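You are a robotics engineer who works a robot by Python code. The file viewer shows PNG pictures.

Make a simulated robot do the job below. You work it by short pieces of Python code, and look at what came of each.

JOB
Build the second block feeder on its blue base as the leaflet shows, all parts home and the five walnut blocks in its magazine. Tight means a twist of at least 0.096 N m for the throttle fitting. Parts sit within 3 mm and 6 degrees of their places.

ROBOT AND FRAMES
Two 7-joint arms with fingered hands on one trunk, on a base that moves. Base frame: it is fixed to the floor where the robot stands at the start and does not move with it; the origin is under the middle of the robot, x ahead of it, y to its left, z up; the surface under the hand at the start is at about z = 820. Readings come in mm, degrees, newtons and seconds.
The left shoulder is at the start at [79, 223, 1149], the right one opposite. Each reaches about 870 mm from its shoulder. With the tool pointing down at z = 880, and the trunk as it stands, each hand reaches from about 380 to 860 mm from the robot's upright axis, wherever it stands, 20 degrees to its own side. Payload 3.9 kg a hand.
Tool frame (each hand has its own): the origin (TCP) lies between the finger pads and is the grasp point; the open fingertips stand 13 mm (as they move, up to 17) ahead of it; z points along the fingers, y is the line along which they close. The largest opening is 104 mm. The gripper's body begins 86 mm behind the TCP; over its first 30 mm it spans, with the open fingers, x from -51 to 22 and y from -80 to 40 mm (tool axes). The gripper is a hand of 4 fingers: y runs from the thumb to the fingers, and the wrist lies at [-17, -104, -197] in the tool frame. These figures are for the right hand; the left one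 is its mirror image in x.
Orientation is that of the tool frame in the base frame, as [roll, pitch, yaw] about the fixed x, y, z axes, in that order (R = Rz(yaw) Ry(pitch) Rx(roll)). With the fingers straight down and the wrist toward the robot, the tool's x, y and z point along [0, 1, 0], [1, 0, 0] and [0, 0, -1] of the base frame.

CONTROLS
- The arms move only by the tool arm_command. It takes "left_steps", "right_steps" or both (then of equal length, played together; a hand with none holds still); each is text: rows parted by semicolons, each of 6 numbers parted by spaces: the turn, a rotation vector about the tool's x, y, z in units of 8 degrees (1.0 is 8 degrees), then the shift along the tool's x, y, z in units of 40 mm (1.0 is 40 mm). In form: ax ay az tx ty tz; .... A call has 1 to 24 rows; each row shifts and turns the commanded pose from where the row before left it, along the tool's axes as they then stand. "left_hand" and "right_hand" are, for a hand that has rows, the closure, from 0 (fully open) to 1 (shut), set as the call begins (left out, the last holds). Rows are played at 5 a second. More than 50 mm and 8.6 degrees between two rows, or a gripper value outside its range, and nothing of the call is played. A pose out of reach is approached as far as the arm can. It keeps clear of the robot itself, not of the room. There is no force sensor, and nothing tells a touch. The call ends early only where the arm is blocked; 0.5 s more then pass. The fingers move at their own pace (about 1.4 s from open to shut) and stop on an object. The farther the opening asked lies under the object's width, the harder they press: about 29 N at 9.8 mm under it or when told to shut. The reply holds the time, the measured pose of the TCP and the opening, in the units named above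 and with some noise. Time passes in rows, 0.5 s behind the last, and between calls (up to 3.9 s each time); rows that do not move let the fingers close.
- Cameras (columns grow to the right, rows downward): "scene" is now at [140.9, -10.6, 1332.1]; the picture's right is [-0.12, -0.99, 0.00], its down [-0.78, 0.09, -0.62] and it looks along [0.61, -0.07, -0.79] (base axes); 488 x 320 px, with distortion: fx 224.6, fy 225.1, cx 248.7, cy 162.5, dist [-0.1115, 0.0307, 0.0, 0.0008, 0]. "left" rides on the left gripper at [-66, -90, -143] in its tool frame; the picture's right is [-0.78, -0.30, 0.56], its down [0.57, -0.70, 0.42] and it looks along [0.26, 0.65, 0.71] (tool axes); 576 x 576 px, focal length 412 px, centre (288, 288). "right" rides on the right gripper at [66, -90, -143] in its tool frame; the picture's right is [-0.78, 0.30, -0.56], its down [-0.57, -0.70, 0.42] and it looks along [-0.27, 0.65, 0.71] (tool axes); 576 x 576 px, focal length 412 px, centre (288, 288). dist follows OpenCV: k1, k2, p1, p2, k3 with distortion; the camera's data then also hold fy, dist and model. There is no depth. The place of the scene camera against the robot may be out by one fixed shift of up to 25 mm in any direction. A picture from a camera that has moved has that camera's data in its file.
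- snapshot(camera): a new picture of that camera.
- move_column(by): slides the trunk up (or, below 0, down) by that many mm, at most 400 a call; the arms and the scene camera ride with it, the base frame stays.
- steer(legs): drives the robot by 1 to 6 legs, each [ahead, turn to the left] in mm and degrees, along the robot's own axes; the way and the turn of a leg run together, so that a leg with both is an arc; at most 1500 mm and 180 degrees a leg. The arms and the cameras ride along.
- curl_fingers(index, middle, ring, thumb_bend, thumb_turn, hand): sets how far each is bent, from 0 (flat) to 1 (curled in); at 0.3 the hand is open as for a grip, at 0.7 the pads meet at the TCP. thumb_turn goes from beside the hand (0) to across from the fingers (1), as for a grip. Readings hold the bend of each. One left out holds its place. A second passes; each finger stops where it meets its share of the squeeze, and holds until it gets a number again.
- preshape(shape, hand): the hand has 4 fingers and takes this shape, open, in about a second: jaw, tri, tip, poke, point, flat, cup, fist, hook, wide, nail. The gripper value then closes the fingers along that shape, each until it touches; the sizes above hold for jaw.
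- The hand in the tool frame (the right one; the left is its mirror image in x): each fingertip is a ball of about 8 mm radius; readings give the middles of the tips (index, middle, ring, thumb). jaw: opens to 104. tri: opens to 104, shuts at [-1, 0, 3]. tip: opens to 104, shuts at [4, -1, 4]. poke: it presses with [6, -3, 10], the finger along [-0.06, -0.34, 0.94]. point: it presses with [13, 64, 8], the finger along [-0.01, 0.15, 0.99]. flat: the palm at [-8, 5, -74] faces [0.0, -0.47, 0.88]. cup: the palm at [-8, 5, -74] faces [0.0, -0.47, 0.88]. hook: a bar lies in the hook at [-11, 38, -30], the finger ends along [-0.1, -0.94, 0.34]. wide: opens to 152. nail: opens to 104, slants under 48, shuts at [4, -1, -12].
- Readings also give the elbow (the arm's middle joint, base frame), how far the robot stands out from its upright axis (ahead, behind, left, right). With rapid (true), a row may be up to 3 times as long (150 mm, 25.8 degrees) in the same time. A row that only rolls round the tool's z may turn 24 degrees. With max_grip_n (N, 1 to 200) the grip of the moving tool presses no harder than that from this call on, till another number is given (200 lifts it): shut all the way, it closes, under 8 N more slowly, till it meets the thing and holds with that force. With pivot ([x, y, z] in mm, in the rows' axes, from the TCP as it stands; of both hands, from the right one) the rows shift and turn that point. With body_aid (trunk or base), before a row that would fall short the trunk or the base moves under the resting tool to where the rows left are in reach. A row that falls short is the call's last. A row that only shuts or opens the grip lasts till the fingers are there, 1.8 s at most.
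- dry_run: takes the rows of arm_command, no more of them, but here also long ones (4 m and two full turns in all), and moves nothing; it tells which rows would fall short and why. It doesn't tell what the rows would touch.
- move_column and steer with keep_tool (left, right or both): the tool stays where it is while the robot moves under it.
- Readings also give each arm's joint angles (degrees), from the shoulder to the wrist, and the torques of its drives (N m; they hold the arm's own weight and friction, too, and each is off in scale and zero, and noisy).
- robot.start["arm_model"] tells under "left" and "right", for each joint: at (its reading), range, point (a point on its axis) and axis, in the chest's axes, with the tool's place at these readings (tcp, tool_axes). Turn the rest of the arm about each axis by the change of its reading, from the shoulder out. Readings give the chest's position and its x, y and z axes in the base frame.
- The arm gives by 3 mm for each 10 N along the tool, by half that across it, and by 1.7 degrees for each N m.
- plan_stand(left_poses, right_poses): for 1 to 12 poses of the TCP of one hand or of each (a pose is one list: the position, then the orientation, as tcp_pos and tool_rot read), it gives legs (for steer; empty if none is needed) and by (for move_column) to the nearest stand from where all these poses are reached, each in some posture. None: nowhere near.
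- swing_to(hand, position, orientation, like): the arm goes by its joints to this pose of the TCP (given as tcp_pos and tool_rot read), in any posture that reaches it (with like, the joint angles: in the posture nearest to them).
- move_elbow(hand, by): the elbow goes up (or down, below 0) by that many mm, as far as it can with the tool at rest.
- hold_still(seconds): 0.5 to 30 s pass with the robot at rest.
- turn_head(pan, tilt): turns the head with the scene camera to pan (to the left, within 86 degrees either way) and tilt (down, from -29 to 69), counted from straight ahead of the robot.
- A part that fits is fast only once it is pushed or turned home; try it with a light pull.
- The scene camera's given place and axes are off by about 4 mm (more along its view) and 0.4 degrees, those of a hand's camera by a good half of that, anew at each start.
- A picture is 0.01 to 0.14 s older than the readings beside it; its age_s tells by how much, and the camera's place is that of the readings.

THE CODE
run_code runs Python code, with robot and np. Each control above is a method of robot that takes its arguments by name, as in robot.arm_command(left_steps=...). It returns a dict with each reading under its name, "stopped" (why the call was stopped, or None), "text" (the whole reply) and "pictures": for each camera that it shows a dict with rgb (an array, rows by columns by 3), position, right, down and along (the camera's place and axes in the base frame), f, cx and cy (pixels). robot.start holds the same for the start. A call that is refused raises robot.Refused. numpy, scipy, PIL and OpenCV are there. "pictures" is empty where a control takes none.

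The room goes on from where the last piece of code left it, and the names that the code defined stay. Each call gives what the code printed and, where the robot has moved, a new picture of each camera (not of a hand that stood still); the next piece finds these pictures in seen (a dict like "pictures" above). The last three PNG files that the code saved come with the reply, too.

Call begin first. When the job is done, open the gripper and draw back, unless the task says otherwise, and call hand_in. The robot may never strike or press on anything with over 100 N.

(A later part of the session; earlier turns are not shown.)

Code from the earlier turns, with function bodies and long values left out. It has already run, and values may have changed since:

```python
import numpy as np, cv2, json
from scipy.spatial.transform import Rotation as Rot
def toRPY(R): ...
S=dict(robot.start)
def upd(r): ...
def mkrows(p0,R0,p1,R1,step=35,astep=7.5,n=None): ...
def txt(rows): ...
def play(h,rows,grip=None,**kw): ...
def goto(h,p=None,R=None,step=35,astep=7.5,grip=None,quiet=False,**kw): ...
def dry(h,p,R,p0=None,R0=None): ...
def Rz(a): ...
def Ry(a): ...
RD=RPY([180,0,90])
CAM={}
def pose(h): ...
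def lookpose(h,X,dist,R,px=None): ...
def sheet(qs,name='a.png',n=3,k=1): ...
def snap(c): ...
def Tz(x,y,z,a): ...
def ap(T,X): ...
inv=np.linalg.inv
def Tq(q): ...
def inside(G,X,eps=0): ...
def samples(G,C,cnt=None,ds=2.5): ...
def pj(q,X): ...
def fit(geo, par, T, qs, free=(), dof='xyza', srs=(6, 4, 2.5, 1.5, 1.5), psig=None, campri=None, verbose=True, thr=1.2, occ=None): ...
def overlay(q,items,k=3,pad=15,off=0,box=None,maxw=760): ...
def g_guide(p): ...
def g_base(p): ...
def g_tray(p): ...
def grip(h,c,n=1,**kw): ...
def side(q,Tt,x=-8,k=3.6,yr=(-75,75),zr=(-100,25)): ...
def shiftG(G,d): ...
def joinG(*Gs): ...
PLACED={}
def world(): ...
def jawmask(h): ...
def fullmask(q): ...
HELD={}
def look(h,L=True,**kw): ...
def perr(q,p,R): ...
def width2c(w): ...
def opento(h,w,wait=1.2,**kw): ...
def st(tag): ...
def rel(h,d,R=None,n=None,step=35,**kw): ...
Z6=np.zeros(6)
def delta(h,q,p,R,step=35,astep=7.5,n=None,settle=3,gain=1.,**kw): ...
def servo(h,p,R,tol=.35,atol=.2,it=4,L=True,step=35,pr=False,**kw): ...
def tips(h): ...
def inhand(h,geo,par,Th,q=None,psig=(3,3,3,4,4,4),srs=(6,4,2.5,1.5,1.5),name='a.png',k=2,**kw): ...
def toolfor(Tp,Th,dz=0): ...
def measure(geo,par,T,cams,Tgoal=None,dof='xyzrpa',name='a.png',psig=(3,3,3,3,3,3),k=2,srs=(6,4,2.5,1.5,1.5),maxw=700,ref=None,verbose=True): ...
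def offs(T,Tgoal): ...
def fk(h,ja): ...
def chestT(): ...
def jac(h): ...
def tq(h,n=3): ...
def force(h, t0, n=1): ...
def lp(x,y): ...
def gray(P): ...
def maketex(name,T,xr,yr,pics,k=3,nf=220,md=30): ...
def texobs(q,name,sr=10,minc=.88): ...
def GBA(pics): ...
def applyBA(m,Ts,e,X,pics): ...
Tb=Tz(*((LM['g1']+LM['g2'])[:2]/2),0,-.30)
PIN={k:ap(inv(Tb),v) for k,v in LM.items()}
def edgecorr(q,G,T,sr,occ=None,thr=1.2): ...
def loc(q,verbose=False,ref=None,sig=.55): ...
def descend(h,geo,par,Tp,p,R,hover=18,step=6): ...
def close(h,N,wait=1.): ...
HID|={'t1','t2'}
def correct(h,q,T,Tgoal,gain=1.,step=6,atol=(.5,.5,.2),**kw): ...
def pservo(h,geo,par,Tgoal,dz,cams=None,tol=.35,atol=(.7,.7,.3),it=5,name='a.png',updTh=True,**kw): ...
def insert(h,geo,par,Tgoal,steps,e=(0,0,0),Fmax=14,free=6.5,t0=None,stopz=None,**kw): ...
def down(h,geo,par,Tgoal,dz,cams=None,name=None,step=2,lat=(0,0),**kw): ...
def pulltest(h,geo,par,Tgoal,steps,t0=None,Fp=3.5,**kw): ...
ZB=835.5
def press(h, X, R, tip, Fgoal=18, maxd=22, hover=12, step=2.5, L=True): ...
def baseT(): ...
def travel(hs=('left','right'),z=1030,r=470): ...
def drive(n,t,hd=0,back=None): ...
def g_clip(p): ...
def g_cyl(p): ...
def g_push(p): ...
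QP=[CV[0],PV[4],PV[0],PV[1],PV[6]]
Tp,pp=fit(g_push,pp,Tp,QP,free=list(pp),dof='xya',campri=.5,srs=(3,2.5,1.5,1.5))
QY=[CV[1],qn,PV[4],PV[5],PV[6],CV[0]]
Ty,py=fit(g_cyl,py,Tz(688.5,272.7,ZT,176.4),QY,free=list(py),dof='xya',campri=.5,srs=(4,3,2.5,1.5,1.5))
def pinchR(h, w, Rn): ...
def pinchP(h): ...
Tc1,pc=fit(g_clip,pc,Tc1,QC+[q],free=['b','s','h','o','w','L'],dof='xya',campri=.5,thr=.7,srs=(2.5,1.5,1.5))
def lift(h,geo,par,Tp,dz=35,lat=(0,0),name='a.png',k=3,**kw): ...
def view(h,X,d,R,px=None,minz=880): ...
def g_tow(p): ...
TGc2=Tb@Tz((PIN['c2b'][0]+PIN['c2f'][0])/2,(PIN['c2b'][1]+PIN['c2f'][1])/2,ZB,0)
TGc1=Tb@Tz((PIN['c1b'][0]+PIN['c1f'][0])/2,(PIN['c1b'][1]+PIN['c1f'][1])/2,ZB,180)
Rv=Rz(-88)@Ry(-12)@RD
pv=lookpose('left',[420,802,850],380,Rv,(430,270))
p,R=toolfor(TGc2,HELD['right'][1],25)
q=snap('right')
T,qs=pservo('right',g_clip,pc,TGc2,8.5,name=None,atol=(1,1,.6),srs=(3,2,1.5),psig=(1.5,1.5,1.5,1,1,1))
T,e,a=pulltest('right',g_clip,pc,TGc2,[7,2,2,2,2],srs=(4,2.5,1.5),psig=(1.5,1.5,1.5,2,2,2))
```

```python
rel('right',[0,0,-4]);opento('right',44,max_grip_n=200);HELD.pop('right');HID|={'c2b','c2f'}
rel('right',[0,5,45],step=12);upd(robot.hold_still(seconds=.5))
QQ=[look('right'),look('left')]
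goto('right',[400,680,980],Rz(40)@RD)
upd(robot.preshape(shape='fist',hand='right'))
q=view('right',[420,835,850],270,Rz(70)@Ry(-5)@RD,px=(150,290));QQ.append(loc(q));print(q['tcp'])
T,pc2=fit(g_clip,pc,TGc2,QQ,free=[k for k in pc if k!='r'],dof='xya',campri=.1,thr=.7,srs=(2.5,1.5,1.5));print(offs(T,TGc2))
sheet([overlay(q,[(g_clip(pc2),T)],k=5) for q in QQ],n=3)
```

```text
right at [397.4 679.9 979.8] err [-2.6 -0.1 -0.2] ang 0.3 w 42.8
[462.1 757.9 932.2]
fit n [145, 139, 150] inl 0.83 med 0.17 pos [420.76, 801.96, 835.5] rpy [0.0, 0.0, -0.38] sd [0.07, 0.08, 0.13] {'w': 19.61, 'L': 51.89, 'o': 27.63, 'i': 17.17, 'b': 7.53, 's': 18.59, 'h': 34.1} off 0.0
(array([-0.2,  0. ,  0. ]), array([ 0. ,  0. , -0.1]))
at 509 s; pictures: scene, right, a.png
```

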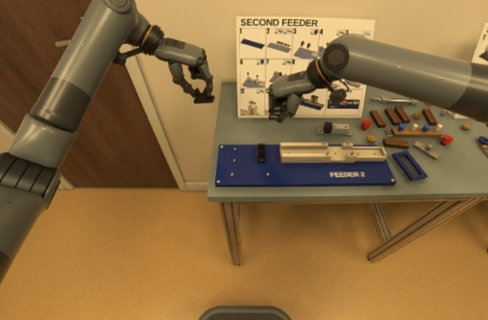

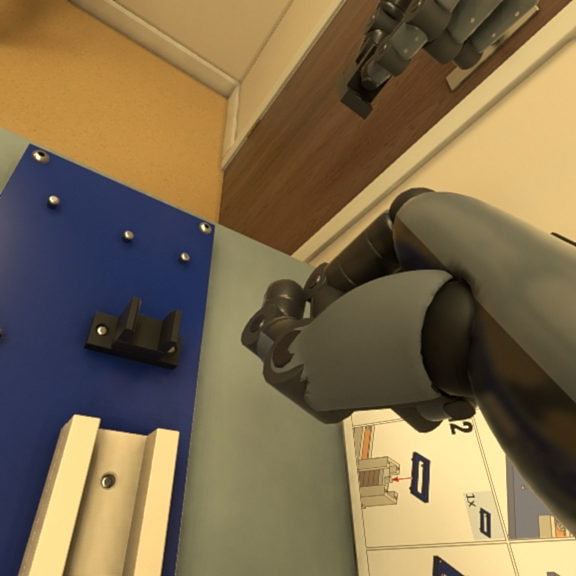

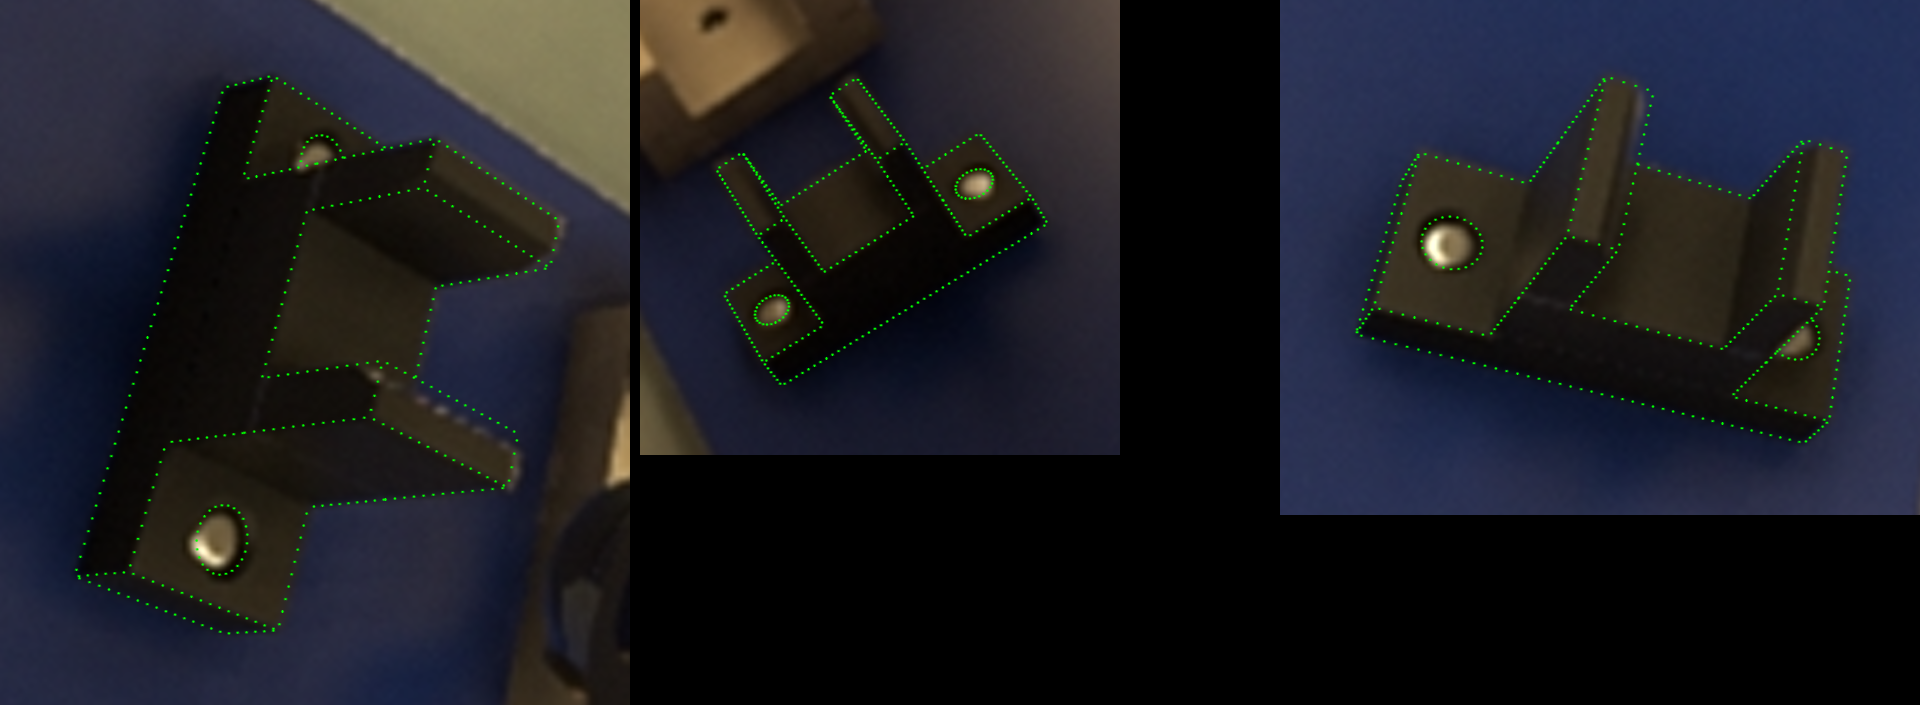

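```python
pc=pc2;PLACED['clip2']=shiftG(g_clip(pc),[0,142.15,ZB])
view('right',[420,875,850],330,Rz(75)@Ry(-8)@RD,px=(160,270))
p,R=toolfor(TGc1,HELD['left'][1],25);print(p,toRPY(R))
goto('left',p+[0,30,70],R);goto('left',p,R,step=15)
kw=dict(srs=(4,2.5,1.5),psig=(1.5,1.5,1.5,1.5,1.5,1.5))
T,qs=pservo('left',g_clip,pc,TGc1,8.5,name='a.png',k=4,atol=(1,1,.6),it=4,**kw)
```

```text
[420.4 878.2 886.4] [178.7   0.9 103.5]
left at [420.1 908.  957.1] err [-0.3 -0.2  0.6] ang 0.3 w 22.6
left at [419.8 877.9 887.2] err [-0.5 -0.4  0.8] ang 0.5 w 22.6
 part 0 [1.89, 0.35, 15.08] [0.87, 0.53, 0.31]
 part 1 [-0.45, -0.32, 0.53] [-0.15, 0.42, 0.21]
 part 2 [-0.66, -0.19, 0.31] [0.12, 0.5, 0.17]
 part 3 [-0.69, -0.07, 0.24] [-0.18, 0.36, 0.35]
 part 4 [0.14, -0.0, -0.12] [0.07, 0.27, 0.24]
at 519 s; pictures: scene, right, left, a.png
```

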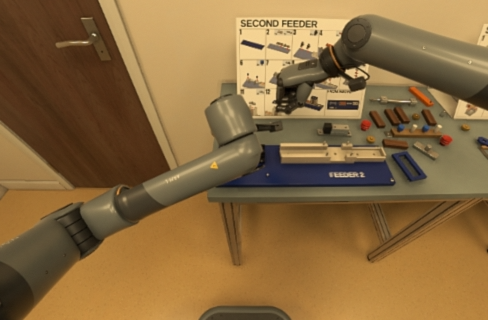

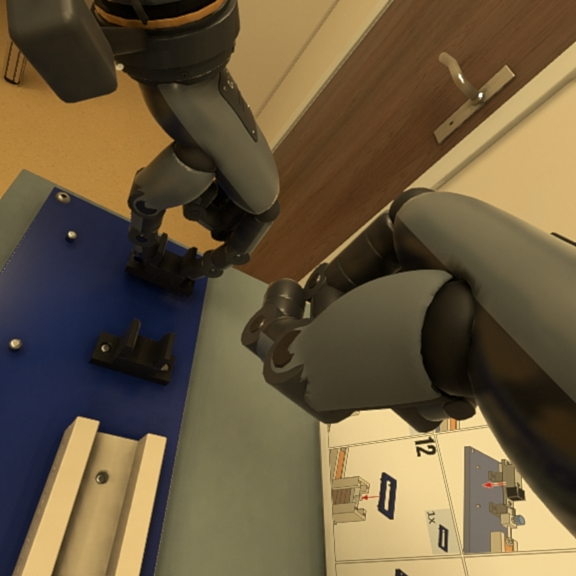

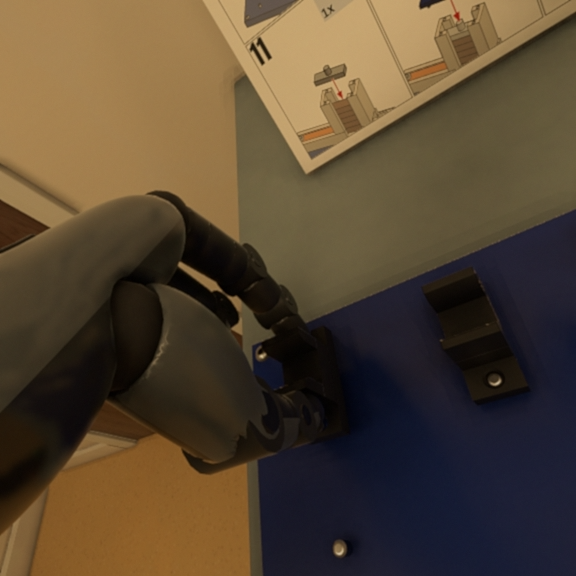

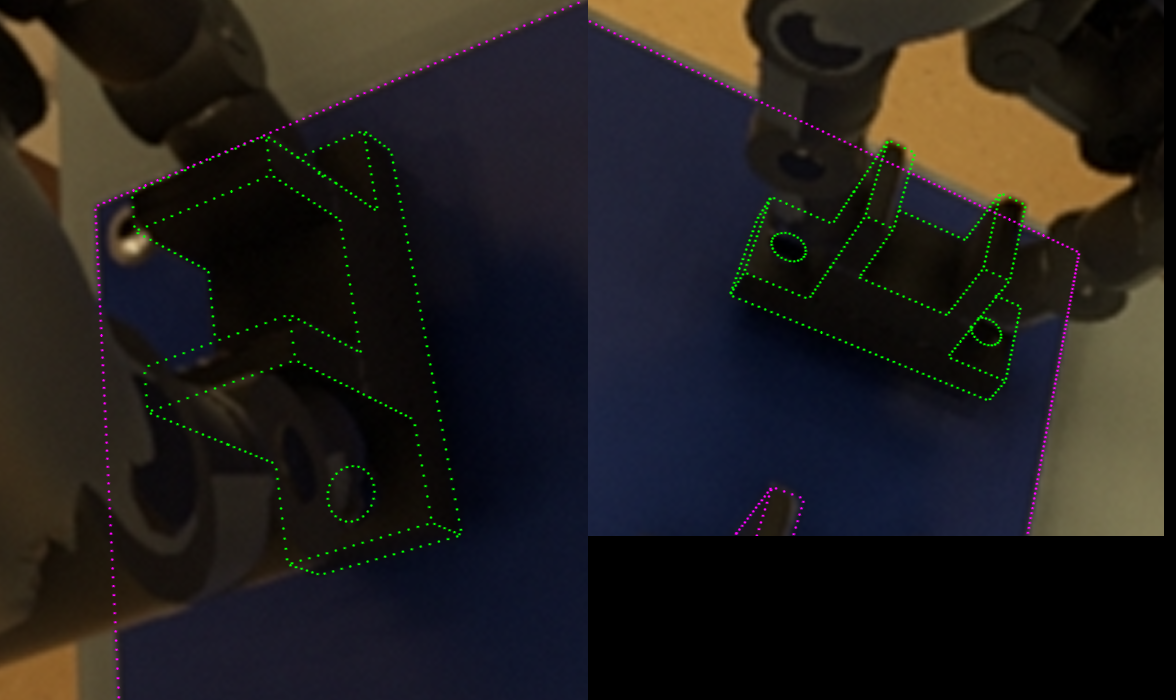

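```python
e,a=offs(T,TGc1)
T,e,a=insert('left',g_clip,pc,TGc1,[2,3,3,3,3,3,3],e=e,Fmax=12,**kw)
if e[2]<1.8: T,e,a=pulltest('left',g_clip,pc,TGc1,[7,2,2,2,2],**kw)
```

```text
down 2 off [-0.1, 0.1, 7.2] [-0.0, 0.1, 0.4] slip [0.1, 0.1, 0.2] z 869.8   F [-0.4 -0.1  0.2]
 down 3 off [-0.2, 0.1, 4.1] [-0.5, 0.3, 0.1] slip [0.1, -0.1, -0.1] z 866.7   F [ 0.4 -0.3  0.1]
 down 3 off [-0.1, 0.2, 0.2] [-0.6, 0.1, 0.3] slip [0.0, -0.2, -0.2] z 863.0   F [ 0.7  0.3 -0.2]
 down 3 off [0.1, 0.1, 0.1] [-0.2, -0.2, 0.2] slip [-0.1, -0.1, 0.4] z 862.5   F [-0.6 -0.3 -3.5]
 down 3 off [0.0, 0.1, 0.0] [-0.3, 0.1, 0.1] slip [0.1, -0.1, 0.5] z 861.9   F [ 0.3 -0.7 -8.3]
 down 3 off [0.0, 0.0, 0.0] [-0.5, 0.1, 0.2] slip [0.2, -0.1, 0.5] z 861.4   F [  0.9  -1.  -11.8]
 down 3 off [0.1, 0.0, 0.0] [-0.3, -0.1, 0.2] slip [0.2, -0.0, 0.7] z 860.6   F [  1.   -1.2 -16.7]
 down -7 off [0.1, 0.1, 0.2] [-0.5, 0.0, 0.2] slip [-0.1, 0.3, -0.7] z 861.5   F [ 0.2 -0.6 -7.1]
 down -2 off [0.1, 0.0, 0.2] [-0.6, 0.1, 0.2] slip [-0.1, 0.1, -0.5] z 862.0   F [-0.1 -0.3 -2.7]
 down -2 off [0.1, 0.1, 0.2] [-0.3, 0.1, 0.2] slip [-0.1, 0.1, -0.5] z 862.5   F [ 0.6 -0.3  0.8]
 down -2 off [0.0, -0.0, 0.0] [-0.6, 0.1, 0.2] slip [0.2, -0.0, -0.3] z 862.7   F [ 1.3 -0.7  3.9]
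at 538 s; pictures: scene, left
```

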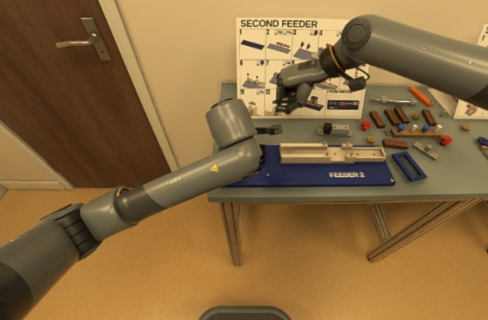

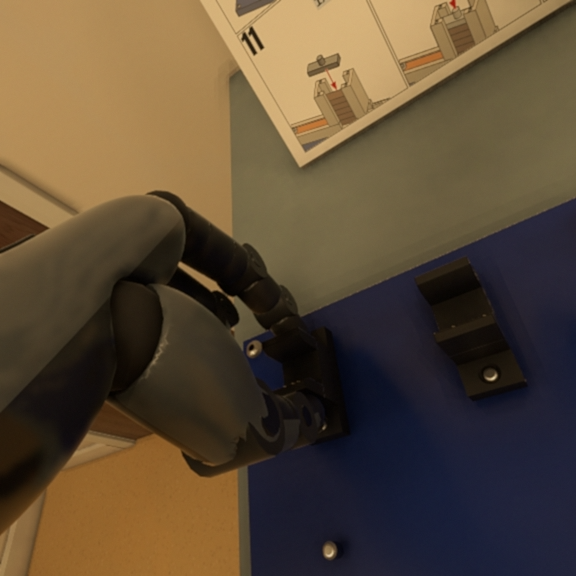

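```python
rel('left',[0,0,-2.5]);opento('left',44,max_grip_n=200);HELD.pop('left');HID|={'c1b','c1f'}
PLACED['clip1']=shiftG(g_clip(pc),[0,215.25,ZB])
rel('left',[0,0,70],step=15)
goto('left',[400,1050,1030],RD);goto('right',[420,620,980],RD)
def dryturn(h,p,yaws):
    a,b=pose(h);rows=mkrows(a,b,np.array(p,float),RD,200,45);n0=len(rows);y0=0
    for y in yaws: rows+=mkrows(np.zeros(3),Rz(y0)@RD,np.zeros(3),Rz(y)@RD,n=1);y0=y
    t=robot.dry_run(**{h+'_steps':txt(rows)})['text'];print(h,p,'n0',n0,t.split('\n')[0][:330])
dryturn('right',[420,620,930],np.arange(-20,-221,-20))
dryturn('right',[420,620,930],np.arange(20,221,20))
dryturn('right',[420,840,930],np.arange(20,221,20))
dryturn('right',[420,840,930],np.arange(-20,-221,-20))
dryturn('left',[420,1070,930],np.arange(20,221,20))
dryturn('left',[420,840,930],np.arange(-20,-221,-20))
print(S['right_joint angles'])
```

```text
left at [ 400.9 1051.6 1029. ] err [ 0.9  1.6 -1. ] ang 0.3 w 44.3
right at [418.8 619.5 978.5] err [-1.2 -0.5 -1.5] ang 0.3 w 0.0
right [420, 620, 930] n0 1 right hand would fall short: row 9, 10, 11, 12 (row 9: joint 3, 7 at its end (1 is at the shoulder); short by 1.0 mm and 13.0 degrees; another posture of the arm reaches the last pose; with body_aid the robot looks for a place from which the rows are in reach)
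right [420, 620, 930] n0 1 every row is in reach
right [420, 840, 930] n0 2 every row is in reach
right [420, 840, 930] n0 2 right hand would fall short: row 9, 10, 11, 12, 13 (row 9: the arm would meet the robot's body; short by 0.0 mm and 17.0 degrees; another posture of the arm reaches the last pose; with body_aid the robot looks for a place from which the rows are in reach)
left [420, 1070, 930] n0 1 left hand would fall short: row 9, 10, 11, 12 (row 9: joint 3, 7 at its end (1 is at the shoulder); short by 2.0 mm and 16.0 degrees; another posture of the arm reaches the last pose; with body_aid the robot looks for a place from which the rows are in reach)
left [420, 840, 930] n0 2 every row is in reach
[70.7, 92.8, -74.2, 133.2, 58.9, -58.8, 69.2]
at 547 s; pictures: scene, right, left
```

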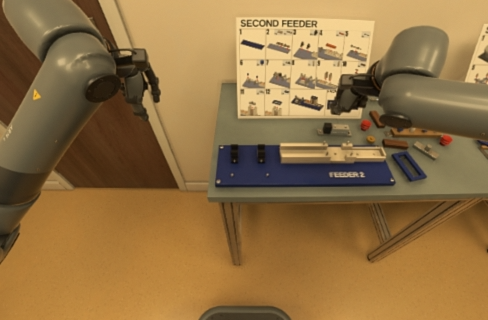

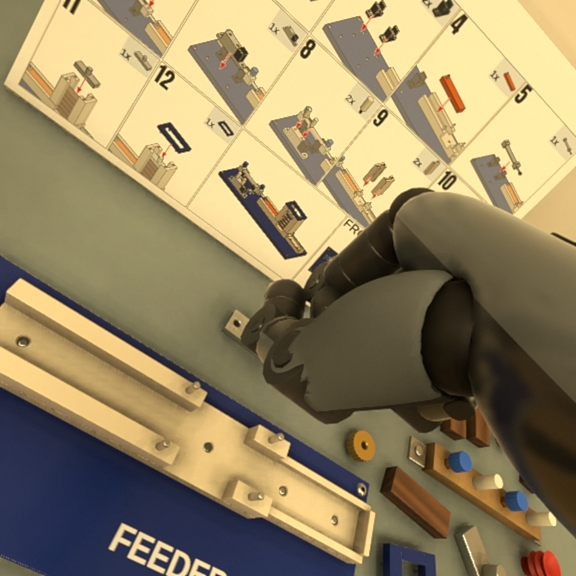

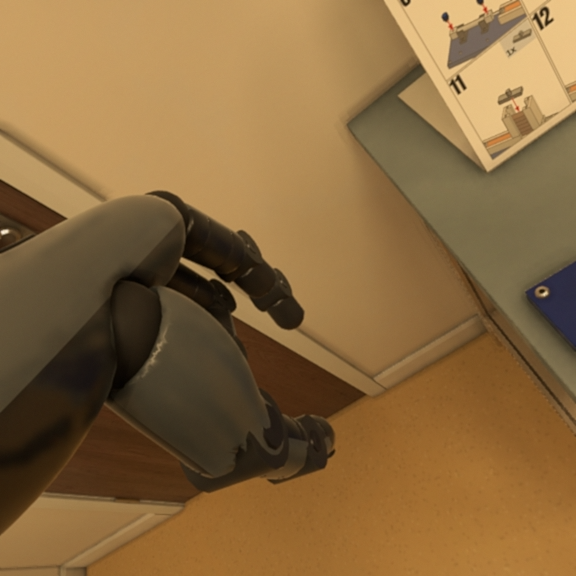

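```python
travel(z=1040)
drive(-110,270);upd(robot.steer(legs=[[130,0]]));print(baseT())
upd(robot.preshape(shape='tip',hand='right'));opento('right',40,wait=1.5)
R=pinchR('right',25,Rz(13.9)@Ry(-6)@Rz(-90)@RD)
p=ap(Tp,[0,8,10])-R@pinchP('right');print(p,toRPY(R),'cam',p+R@CAM['right'][0],dry('right',p,R)[:300])
goto('right',[600,170,1000],R)
goto('right',p+[-15,0,70],R,step=20)
q=look('right',L=False);T1,_=fit(g_push,pp,Tp,[q],dof='xya',psig=[2,2,1,1,1,1]);print(S['right_elbow'],S['right_joint angles'])
```

```text
base [-111.7  262.1   -1.2] [518.0, 244.0, 485.0, 512.0]
[ 20.3 256.6  -1.2]
[718.5 150.3 832.4] [-178.7   -5.9    1.5] cam [768.1 236.8 981.2] every row is in reach
right fingertips at the last pose, as now bent (base frame): [[725.0, -144.0, 828.0], [711.0, -109.0, 877.0], [694.0, -99.0, 883.0], [735.0, -88.0, 830.0]]
right at [ 598.9  170.8 1000.3] err [-1.1  0.8  0.3] ang 0.2 w 40.4
right at [704.3 150.2 903. ] err [ 0.7 -0.1  0.6] ang 0.3 w 40.4
fit n [129] inl 0.98 med 0.14 pos [728.97, 153.67, 819.5] rpy [0.0, 0.0, 103.94] sd [0.09, 0.04, 0.07] {} 
[379.8, -103.4, 1178.7] [93.3, 22.4, -98.7, 61.1, 81.1, -95.8, 145.2]
at 573 s; pictures: scene, right, left
```

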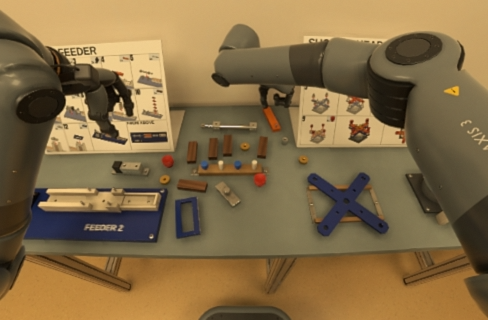

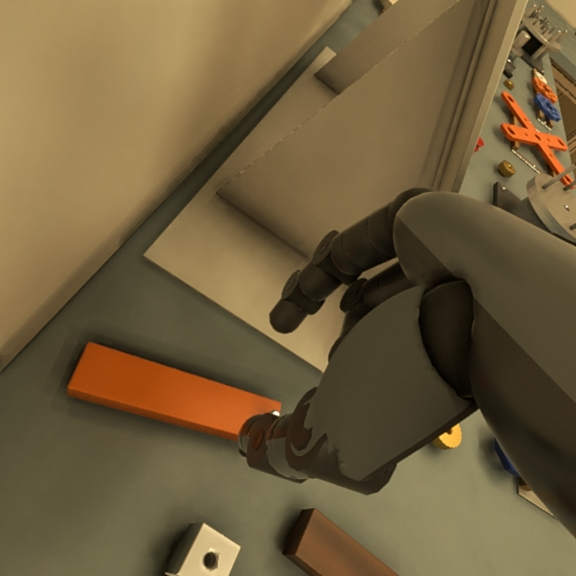

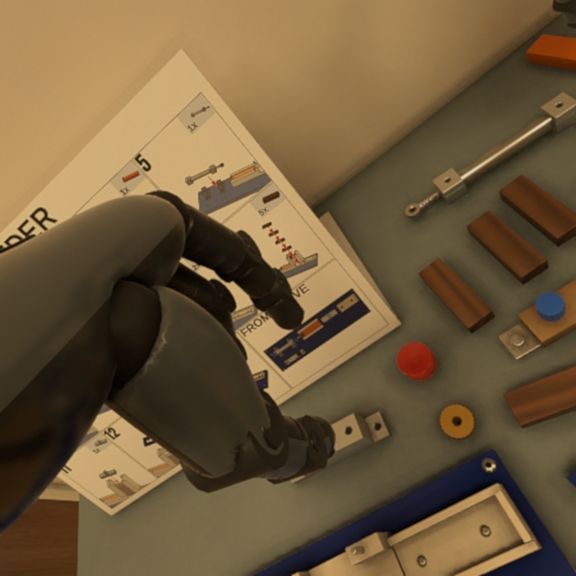

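```python
Tp,pp=fit(g_push,pp,Tp,QP+[q],free=['w','L','h'],dof='xya',campri=.6,srs=(3,2.5,1.5,1.5))
p=ap(Tp,[0,8,9.2])-R@pinchP('right')
q=descend('right',g_push,pp,Tp,p,R,hover=20)
close('right',16)
Th=lift('right',g_push,pp,Tp,45,lat=(-10,0),k=2.5)
```

```text
fit n [163, 172, 129, 155, 76, 121] inl 0.94 med 0.14 pos [730.64, 153.11, 819.5] rpy [0.0, 0.0, 103.92] sd [0.31, 0.27, 0.04] {'w': 25.19, 'L': 112.7, 'h': 12.46} off 1.0
 servo end 3 [719.1, 150.3, 850.6] [0.72, -0.23, -1.05] [-0.04, 0.04, 0.17]
 at [-3.8 -0.3  1.4] F [-0.5  0.2 -1.6]
right w 21.1 [[8.2, 16.8, 4.2], [-11.2, -3.4, -56.3], [-30.0, -4.6, -64.2], [-2.0, -17.2, 1.7]] [0.63, 1.0, 1.0, 0.63, 1.0]
 moved by grip [-0.7  0.   0. ] [ 0.9 -0.   1.7]
fit n [67] inl 0.96 med 0.16 pos [719.86, 152.42, 863.35] rpy [-1.37, -4.12, 108.43] sd [2.85, 1.0, 0.7, 0.58, 1.15, 0.6] {} 
 in hand [14.01, -1.08, 15.74] change [1.36, 0.04, -0.64] [-2.22, -4.16, 2.69]
right w 19.7 [[8.2, 16.8, 4.2], [-9.8, -1.8, -57.4], [-30.7, -4.5, -65.3], [0.0, -17.1, 2.9]] [0.62, 1.0, 1.0, 0.63, 1.0]
at 583 s; pictures: scene, right, a.png
```

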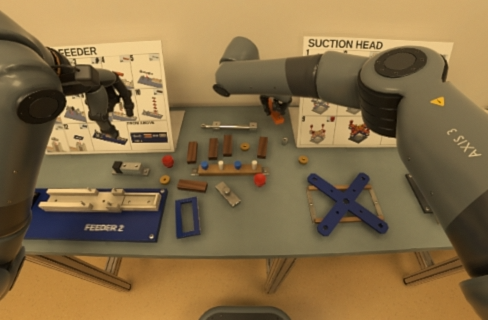

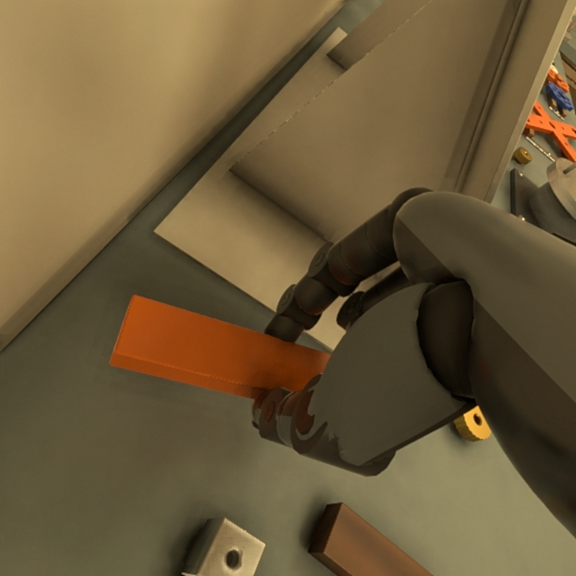

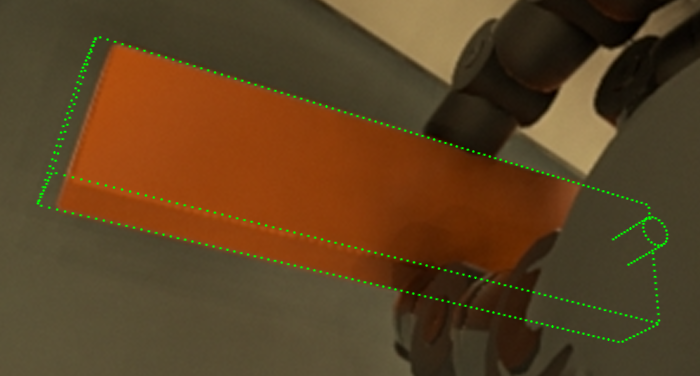

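```python
Th=inhand('right',g_push,pp,Th@Tz(0,3,0,0),name=None,srs=(8,6,4,2.5,1.5),psig=(3,3,2,3,3,3))
q=snap('right');goto('right',[600,150,990],q['R'])
goto('right',[470,20,1040],Rz(10)@RD,astep=6)
Th=inhand('right',g_push,pp,Th,name=None,srs=(8,6,4,2.5,1.5),psig=(3,3,2,3,3,3));tips('right')
upd(robot.preshape(shape='tri',hand='left'));opento('left',32,wait=1.5);tips('left')
R=Rz(-3.7)@RD
p=ap(Ty,[0,-3,11])-R@[1,-.5,3.6];print(p,dry('left',p,R)[:200])
goto('left',[560,300,1000],R);goto('left',p+[0,0,60],R,step=25)
q=look('left',L=False);T1,_=fit(g_cyl,py,Ty,[q],dof='xya',psig=[2,2,1,1,1,1])
Ty,py=fit(g_cyl,py,Ty,QY+[q],free=list(py),dof='xya',campri=.6,srs=(2.5,1.5,1.5))
```

```text
fit n [94] inl 0.95 med 0.16 pos [717.22, 151.42, 863.52] rpy [-0.82, -0.4, 108.0] sd [0.11, 0.26, 0.51, 0.41, 0.38, 0.19] {} 
 in hand [11.37, -0.17, 15.28] change [-0.11, -0.18, 0.25] [0.54, 3.73, -0.36]
right at [602.7 151.9 989. ] err [ 2.7  1.9 -1. ] ang 0.1 w 19.8
right at [ 468.7   17.7 1040.9] err [-1.3 -2.3  0.9] ang 0.6 w 19.5
fit n [98] inl 1.00 med 0.06 pos [467.2, 30.19, 1024.15] rpy [5.93, -1.75, -156.86] sd [0.22, 0.08, 0.44, 0.35, 0.33, 0.18] {} 
 in hand [12.47, 0.72, 16.76] change [-1.18, -0.94, -1.39] [1.12, -0.77, -2.54]
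right w 19.5 [[8.2, 18.0, 3.2], [-9.8, -1.8, -57.4], [-30.7, -4.5, -65.3], [0.3, -16.8, 2.4]] [0.62, 1.0, 1.0, 0.63, 1.0]
left w 30.3 [[-9.1, 23.5, 4.4], [11.6, 23.6, 3.8], [30.8, -7.0, -53.0], [0.1, -23.8, 2.5]] [0.58, 0.58, 0.95, 0.59, 1.0]
[690.  274.5 834.1] every row is in reach
left fingertips at the last pose, as now bent (base frame): [[761.0, -8.0, 830.0], [769.0, 11.0, 830.0], [749.0, 41.0, 888.0], [721.0, 21.0, 831.0]]
left at [ 560.4  300.6 1000.4] err [0.4 0.6 0.4] ang 0.3 w 30.3
left at [690.2 273.3 893.5] err [ 0.2 -1.2 -0.6] ang 0.2 w 30.3
fit n [149] inl 0.96 med 0.14 pos [689.12, 273.14, 819.5] rpy [0.0, 0.0, 176.17] sd [0.04, 0.06, 0.06] {} 
fit n [261, 227, 304, 192, 149, 72, 150] inl 0.85 med 0.17 pos [689.31, 272.66, 819.5] rpy [0.0, 0.0, 176.27] sd [0.25, 0.23, 0.03] {'w': 22.56, 'h': 21.09, 'l': 22.22, 'd': 116.07, 'rb': 7.96, 'rr': 3.03, 'ye': -101.49, 'e0': 7.72, 'e1': 13.46, 're': 8.06, 'rp': 2.91, 'rh': 3.83} off 1.0
at 598 s; pictures: scene, right, left
```

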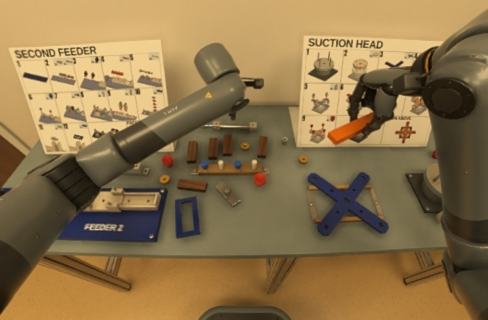

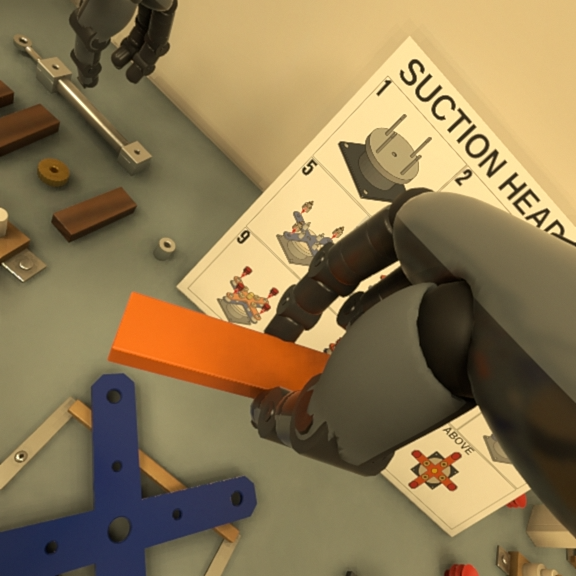

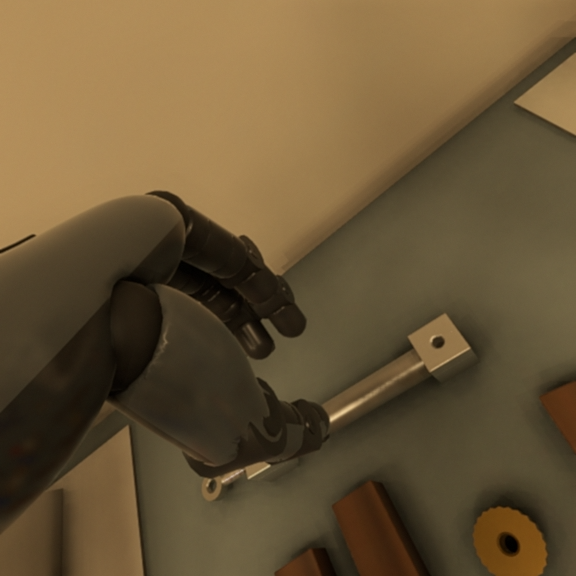

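```python
py.update(w=22.2,h=22,l=22.1,d=116,e0=8.1,e1=14.1);Ty[2,3]=818.8
pp.update(h=13,ph=24.3,w=25.1)
p=ap(Ty,[0,-3,10.7])-R@[1,-.3,3.6]
q=descend('left',g_cyl,py,Ty,p,R,hover=20)
close('left',18)
Th=lift('left',g_cyl,py,Ty,50,k=2.5)
```

```text
servo end 2 [689.6, 274.6, 852.9] [-0.13, -0.06, -0.21] [0.25, 0.06, -0.38]
 at [ 0.9 -0.   0.1] F [-0.6 -0.2  0.7]
left w 11.2 [[-7.6, 13.9, 4.1], [11.2, 14.1, 3.6], [30.2, -5.1, -64.2], [0.2, -13.6, 3.1]] [0.65, 0.66, 1.0, 0.66, 1.0]
 moved by grip [-1.8 -0.5  1. ] [ 0.1 -0.4  0.8]
fit n [112] inl 0.87 med 0.15 pos [690.54, 274.75, 869.44] rpy [-0.11, -0.14, 177.28] sd [0.29, 0.1, 0.35, 0.18, 0.39, 0.13] {} 
 in hand [-1.94, 0.87, 13.5] change [-0.36, -0.08, -0.23] [-0.21, 0.33, 0.17]
left w 11.2 [[-7.6, 13.9, 4.1], [11.2, 14.1, 3.6], [30.2, -5.1, -64.2], [0.2, -13.6, 3.1]] [0.65, 0.66, 1.0, 0.66, 1.0]
at 607 s; pictures: scene, left, a.png
```

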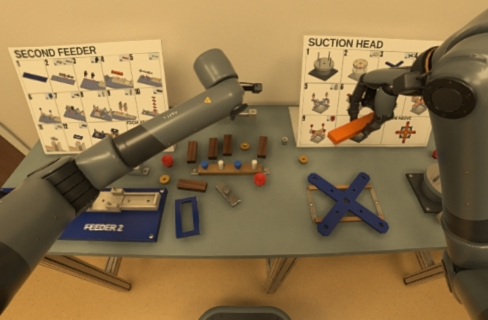

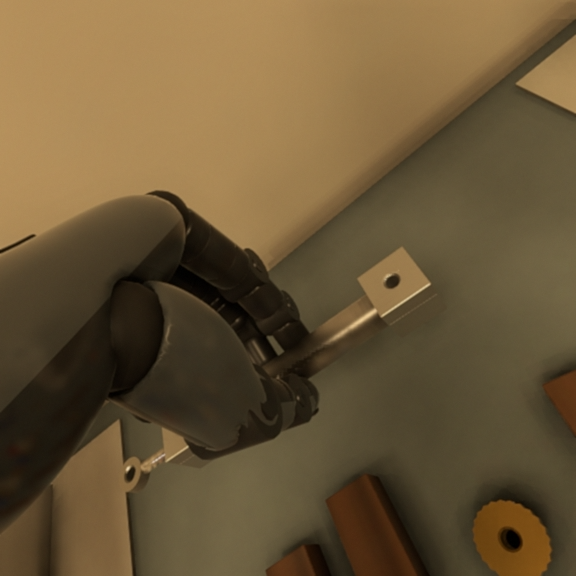

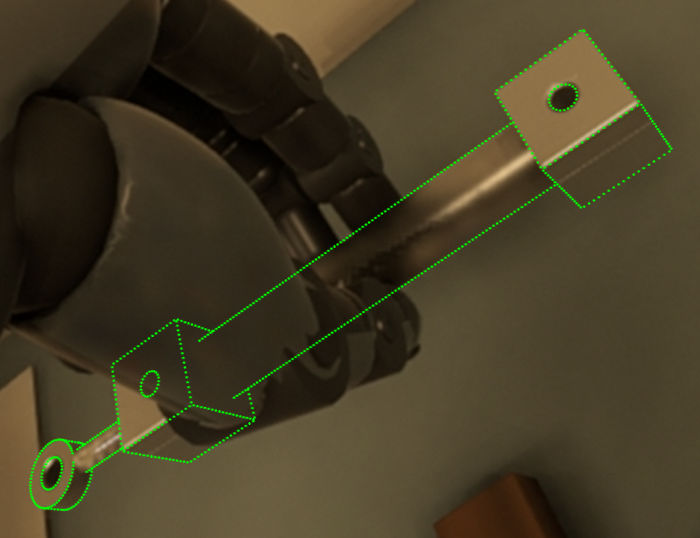

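```python
goto('left',[620,300,980],step=25)
travel(z=1040)
upd(robot.steer(legs=[[-140,0]]));drive(-126,800)
def turnto(h,p,R,sense,astep=7):
    # go to R turning about the vertical in the given sense (+1 left, -1 right)
    p0,R0=pose(h);p=np.array(p,float)
    D=R@R0.T;a=np.degrees(np.arctan2(D[1,0]-D[0,1],D[0,0]+D[1,1]))
    if abs(a)>20 and np.sign(a)!=sense: a+=360*sense
    Rm=Rz(a/2)@R0;pm=(p0+p)/2
    rows=mkrows(p0,R0,pm,Rm,35,astep)+mkrows(pm,Rm,p,R,35,astep)
    play(h,rows+[Z6]*2);q=snap(h);print(h,'turned %.0f'%a,*[v.round(1) for v in perr(q,p,R)],S[h+'_joint angles'])
ZF=ZB+9.85
TGp=Tb@Tz(-.15,-72,ZF,0)
p,R=toolfor(TGp,HELD['right'][1],90);print(p,toRPY(R))
turnto('right',p,R,+1)
Rv=Rz(-55)@Ry(-5)@RD
pv=lookpose('left',[420,620,860],330,Rv,(440,280));print(pv,dry('left',pv,Rv)[:100]);goto('left',pv,Rv)
p,R=toolfor(TGp,HELD['right'][1],45);goto('right',p,R,step=15)
q=snap('right');T,qs=measure(g_push,pp,Tq(q)@HELD['right'][1],['right','left'],TGp,k=2.5)
```

```text
left at [618.9 300.1 980.7] err [-1.1  0.1  0.7] ang 0.2 w 11.2
base [-116.8  810.2   -0.4] [529.0, 235.0, 536.0, 487.0]
[423.7 601.5 950.6] [-180.    -6.5 -103.9]
right turned 166 [ 0.4  0.9 -1.5] [-0.  -0.1 -0.1] [78.3, 49.8, -67.8, 76.8, 119.1, -115.4, -114.6]
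[434.1 740.1 990.6] every row is in reach
left fingertips at the last pose, as now bent (base frame): [[664.0, 521.0, 99
left at [432.  739.8 990.1] err [-2.1 -0.3 -0.5] ang 0.3 w 11.5
right at [425.1 599.5 904.1] err [ 1.5 -2.1 -1.5] ang 0.1 w 19.4
fit n [98, 41] inl 0.82 med 0.19 pos [421.39, 586.13, 887.84] rpy [0.48, -1.34, 1.58] sd [0.2, 0.21, 0.34, 0.29, 0.35, 0.14] {} off 0.1
 off goal [1.84, -1.69, 42.49] [0.5, -1.34, 1.88] cam shifts [[-0.0, -0.7, -0.2], [0.7, 0.3, -0.7]] [[-0.1, -0.0, -0.0], [0.1, 0.0, 0.0]]
at 634 s; pictures: scene, right, left, a.png
```

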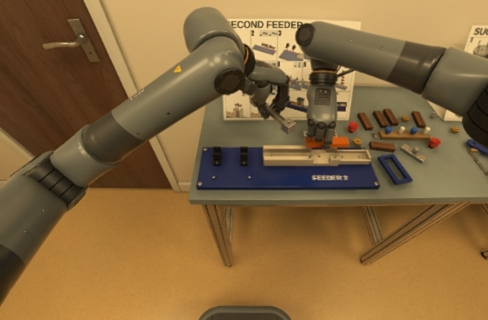

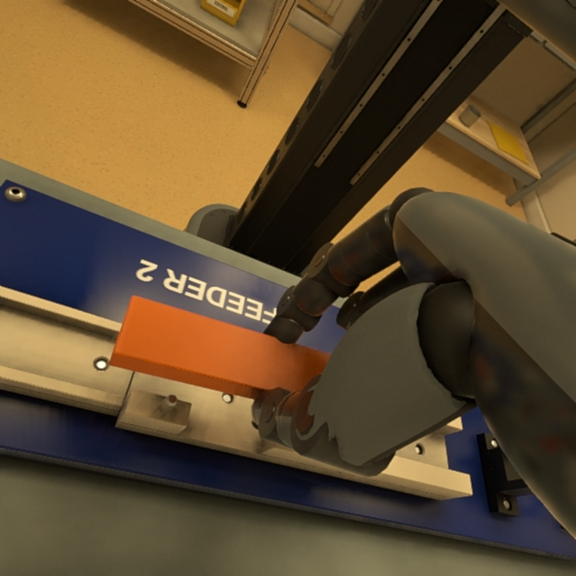

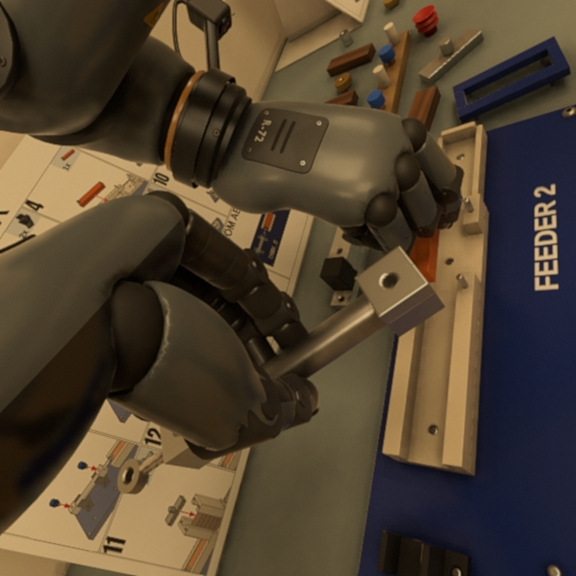

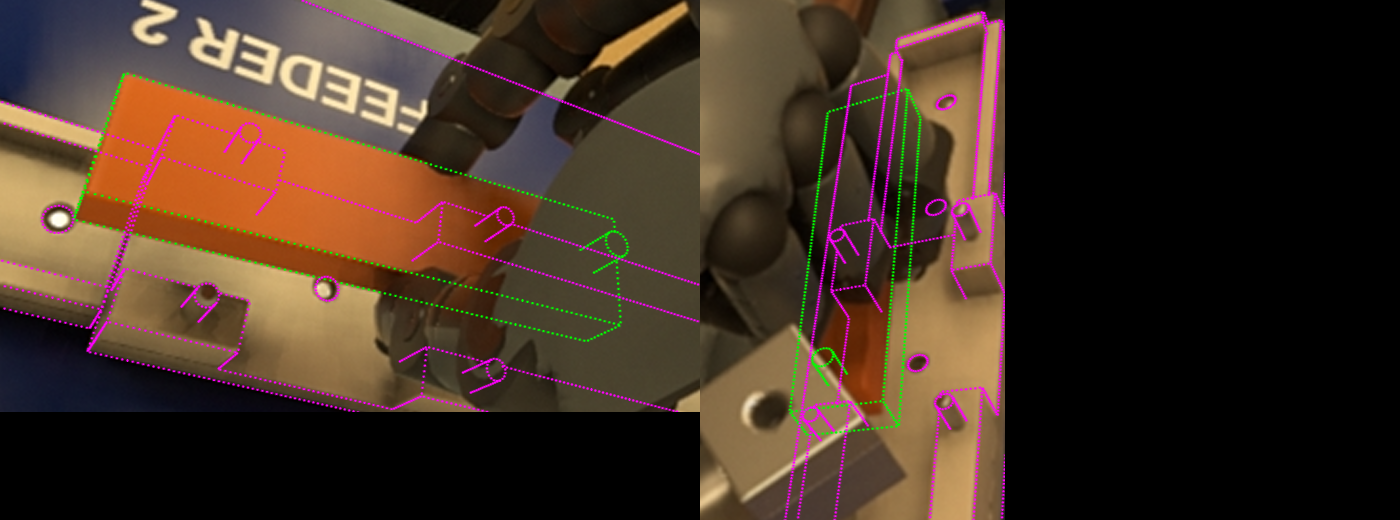

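```python
Rv=Rz(-72)@Ry(-18)@RD
pv=lookpose('left',[420,630,870],320,Rv,(480,390));print(pv,dry('left',pv,Rv)[:100])
goto('left',pv,Rv)
q=snap('right');T,qs=measure(g_push,pp,Tq(q)@HELD['right'][1],['right','left'],TGp,k=3,srs=(5,4,2.5,1.5))
```

```text
[ 458.7  697.7 1022.5] every row is in reach
left fingertips at the last pose, as now bent (base frame): [[670.0, 475.0, 10
left at [ 459.8  697.2 1022.1] err [ 1.1 -0.5 -0.4] ang 0.2 w 10.5
fit n [84, 82] inl 0.61 med 0.37 pos [421.96, 586.82, 890.27] rpy [4.68, -1.39, -0.12] sd [0.18, 0.21, 0.34, 0.29, 0.32, 0.12] {} off 0.1
 off goal [2.4, -1.0, 44.92] [4.68, -1.38, 0.24] cam shifts [[-0.1, -0.8, -0.1], [-0.3, 0.4, 0.3]] [[-0.1, -0.1, 0.0], [0.1, 0.0, -0.0]]
at 636 s; pictures: scene, left, a.png
```

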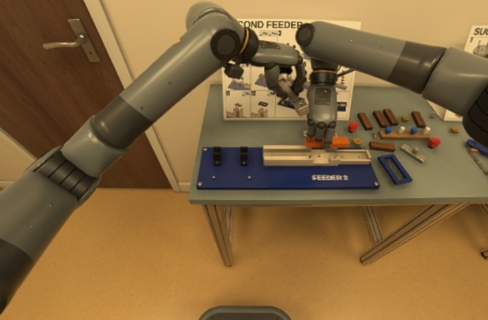

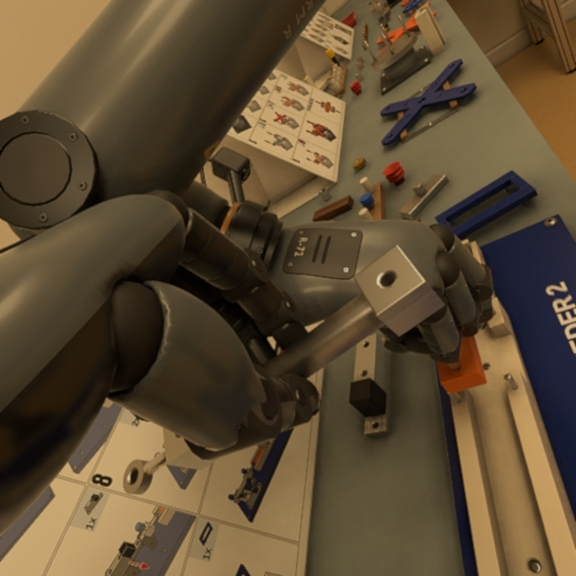

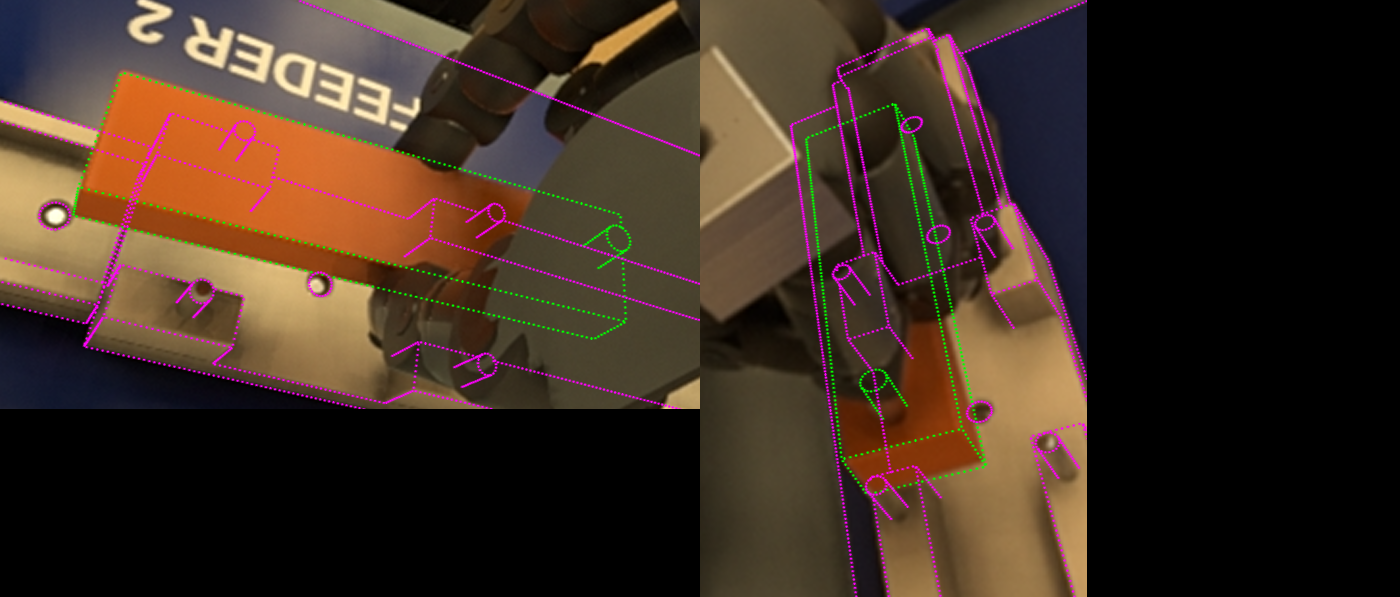

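```python
rel('left',[0,55,-30])
def orange(rgb):
    f=rgb.astype(float)+3;return (f[...,0]/f[...,1]>1.9)&(f[...,0]/f[...,2]>3.5)
def measure(geo,par,T,cams,Tgoal=None,dof='xyzrpa',name='a.png',psig=(3,3,3,3,3,3),k=2,srs=(6,4,2.5,1.5,1.5),maxw=700,ref=None,verbose=True,col=None,showw=True,thr=1.2):
    qs=[look(c,ref=ref) for c in cams]
    if col:
        for q in qs: q['mask']=q['mask']*(cv2.dilate(col(q['rgb']).astype(np.uint8),np.ones((7,7),np.uint8))>0)
    Gw=world();Ti=inv(Tb)
    T,_=fit(geo,par,T,qs,dof=dof,psig=psig,campri=.2,srs=srs,verbose=verbose,thr=thr,occ=None if ref else (lambda X:inside(Gw,ap(Ti,X),.3)))
    if Tgoal is not None:
        d=inv(Tgoal)@T;print(' off goal',d[:3,3].round(2).tolist(),np.degrees(Rot.from_matrix(d[:3,:3]).as_rotvec()).round(2).tolist(),'cam shifts',[q['d'].round(1).tolist() for q in qs])
    if name:
        ims=[]
        for q,o in zip(qs,fit.off):
            C=ap(inv(T),q['position']);uv=pj(q,ap(T,samples(geo(par),C)[0]));box=np.clip(np.r_[uv.min(0)-25,uv.max(0)+25],0,576).astype(int)
            ims.append(overlay(q,[(geo(par),T)]+([ref or (Gw,Tb)] if showw else []),k=k,off=o,box=box,maxw=maxw))
        sheet(ims,name,n=len(ims))
    return T,qs
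T,qs=measure(g_push,pp,T,['right','left'],TGp,k=3,srs=(5,4,2.5,1.5),col=orange,showw=False)
```

```text
fit n [85, 18] inl 0.95 med 0.09 pos [421.03, 585.88, 889.11] rpy [-0.17, -1.34, -1.24] sd [0.21, 0.23, 0.35, 0.4, 0.33, 0.19] {} off 0.0
 off goal [1.48, -1.93, 43.76] [-0.18, -1.34, -0.94] cam shifts [[-0.0, -0.3, -0.0], [0.2, 0.2, -1.1]]
at 636 s; pictures: scene, left, a.png
```

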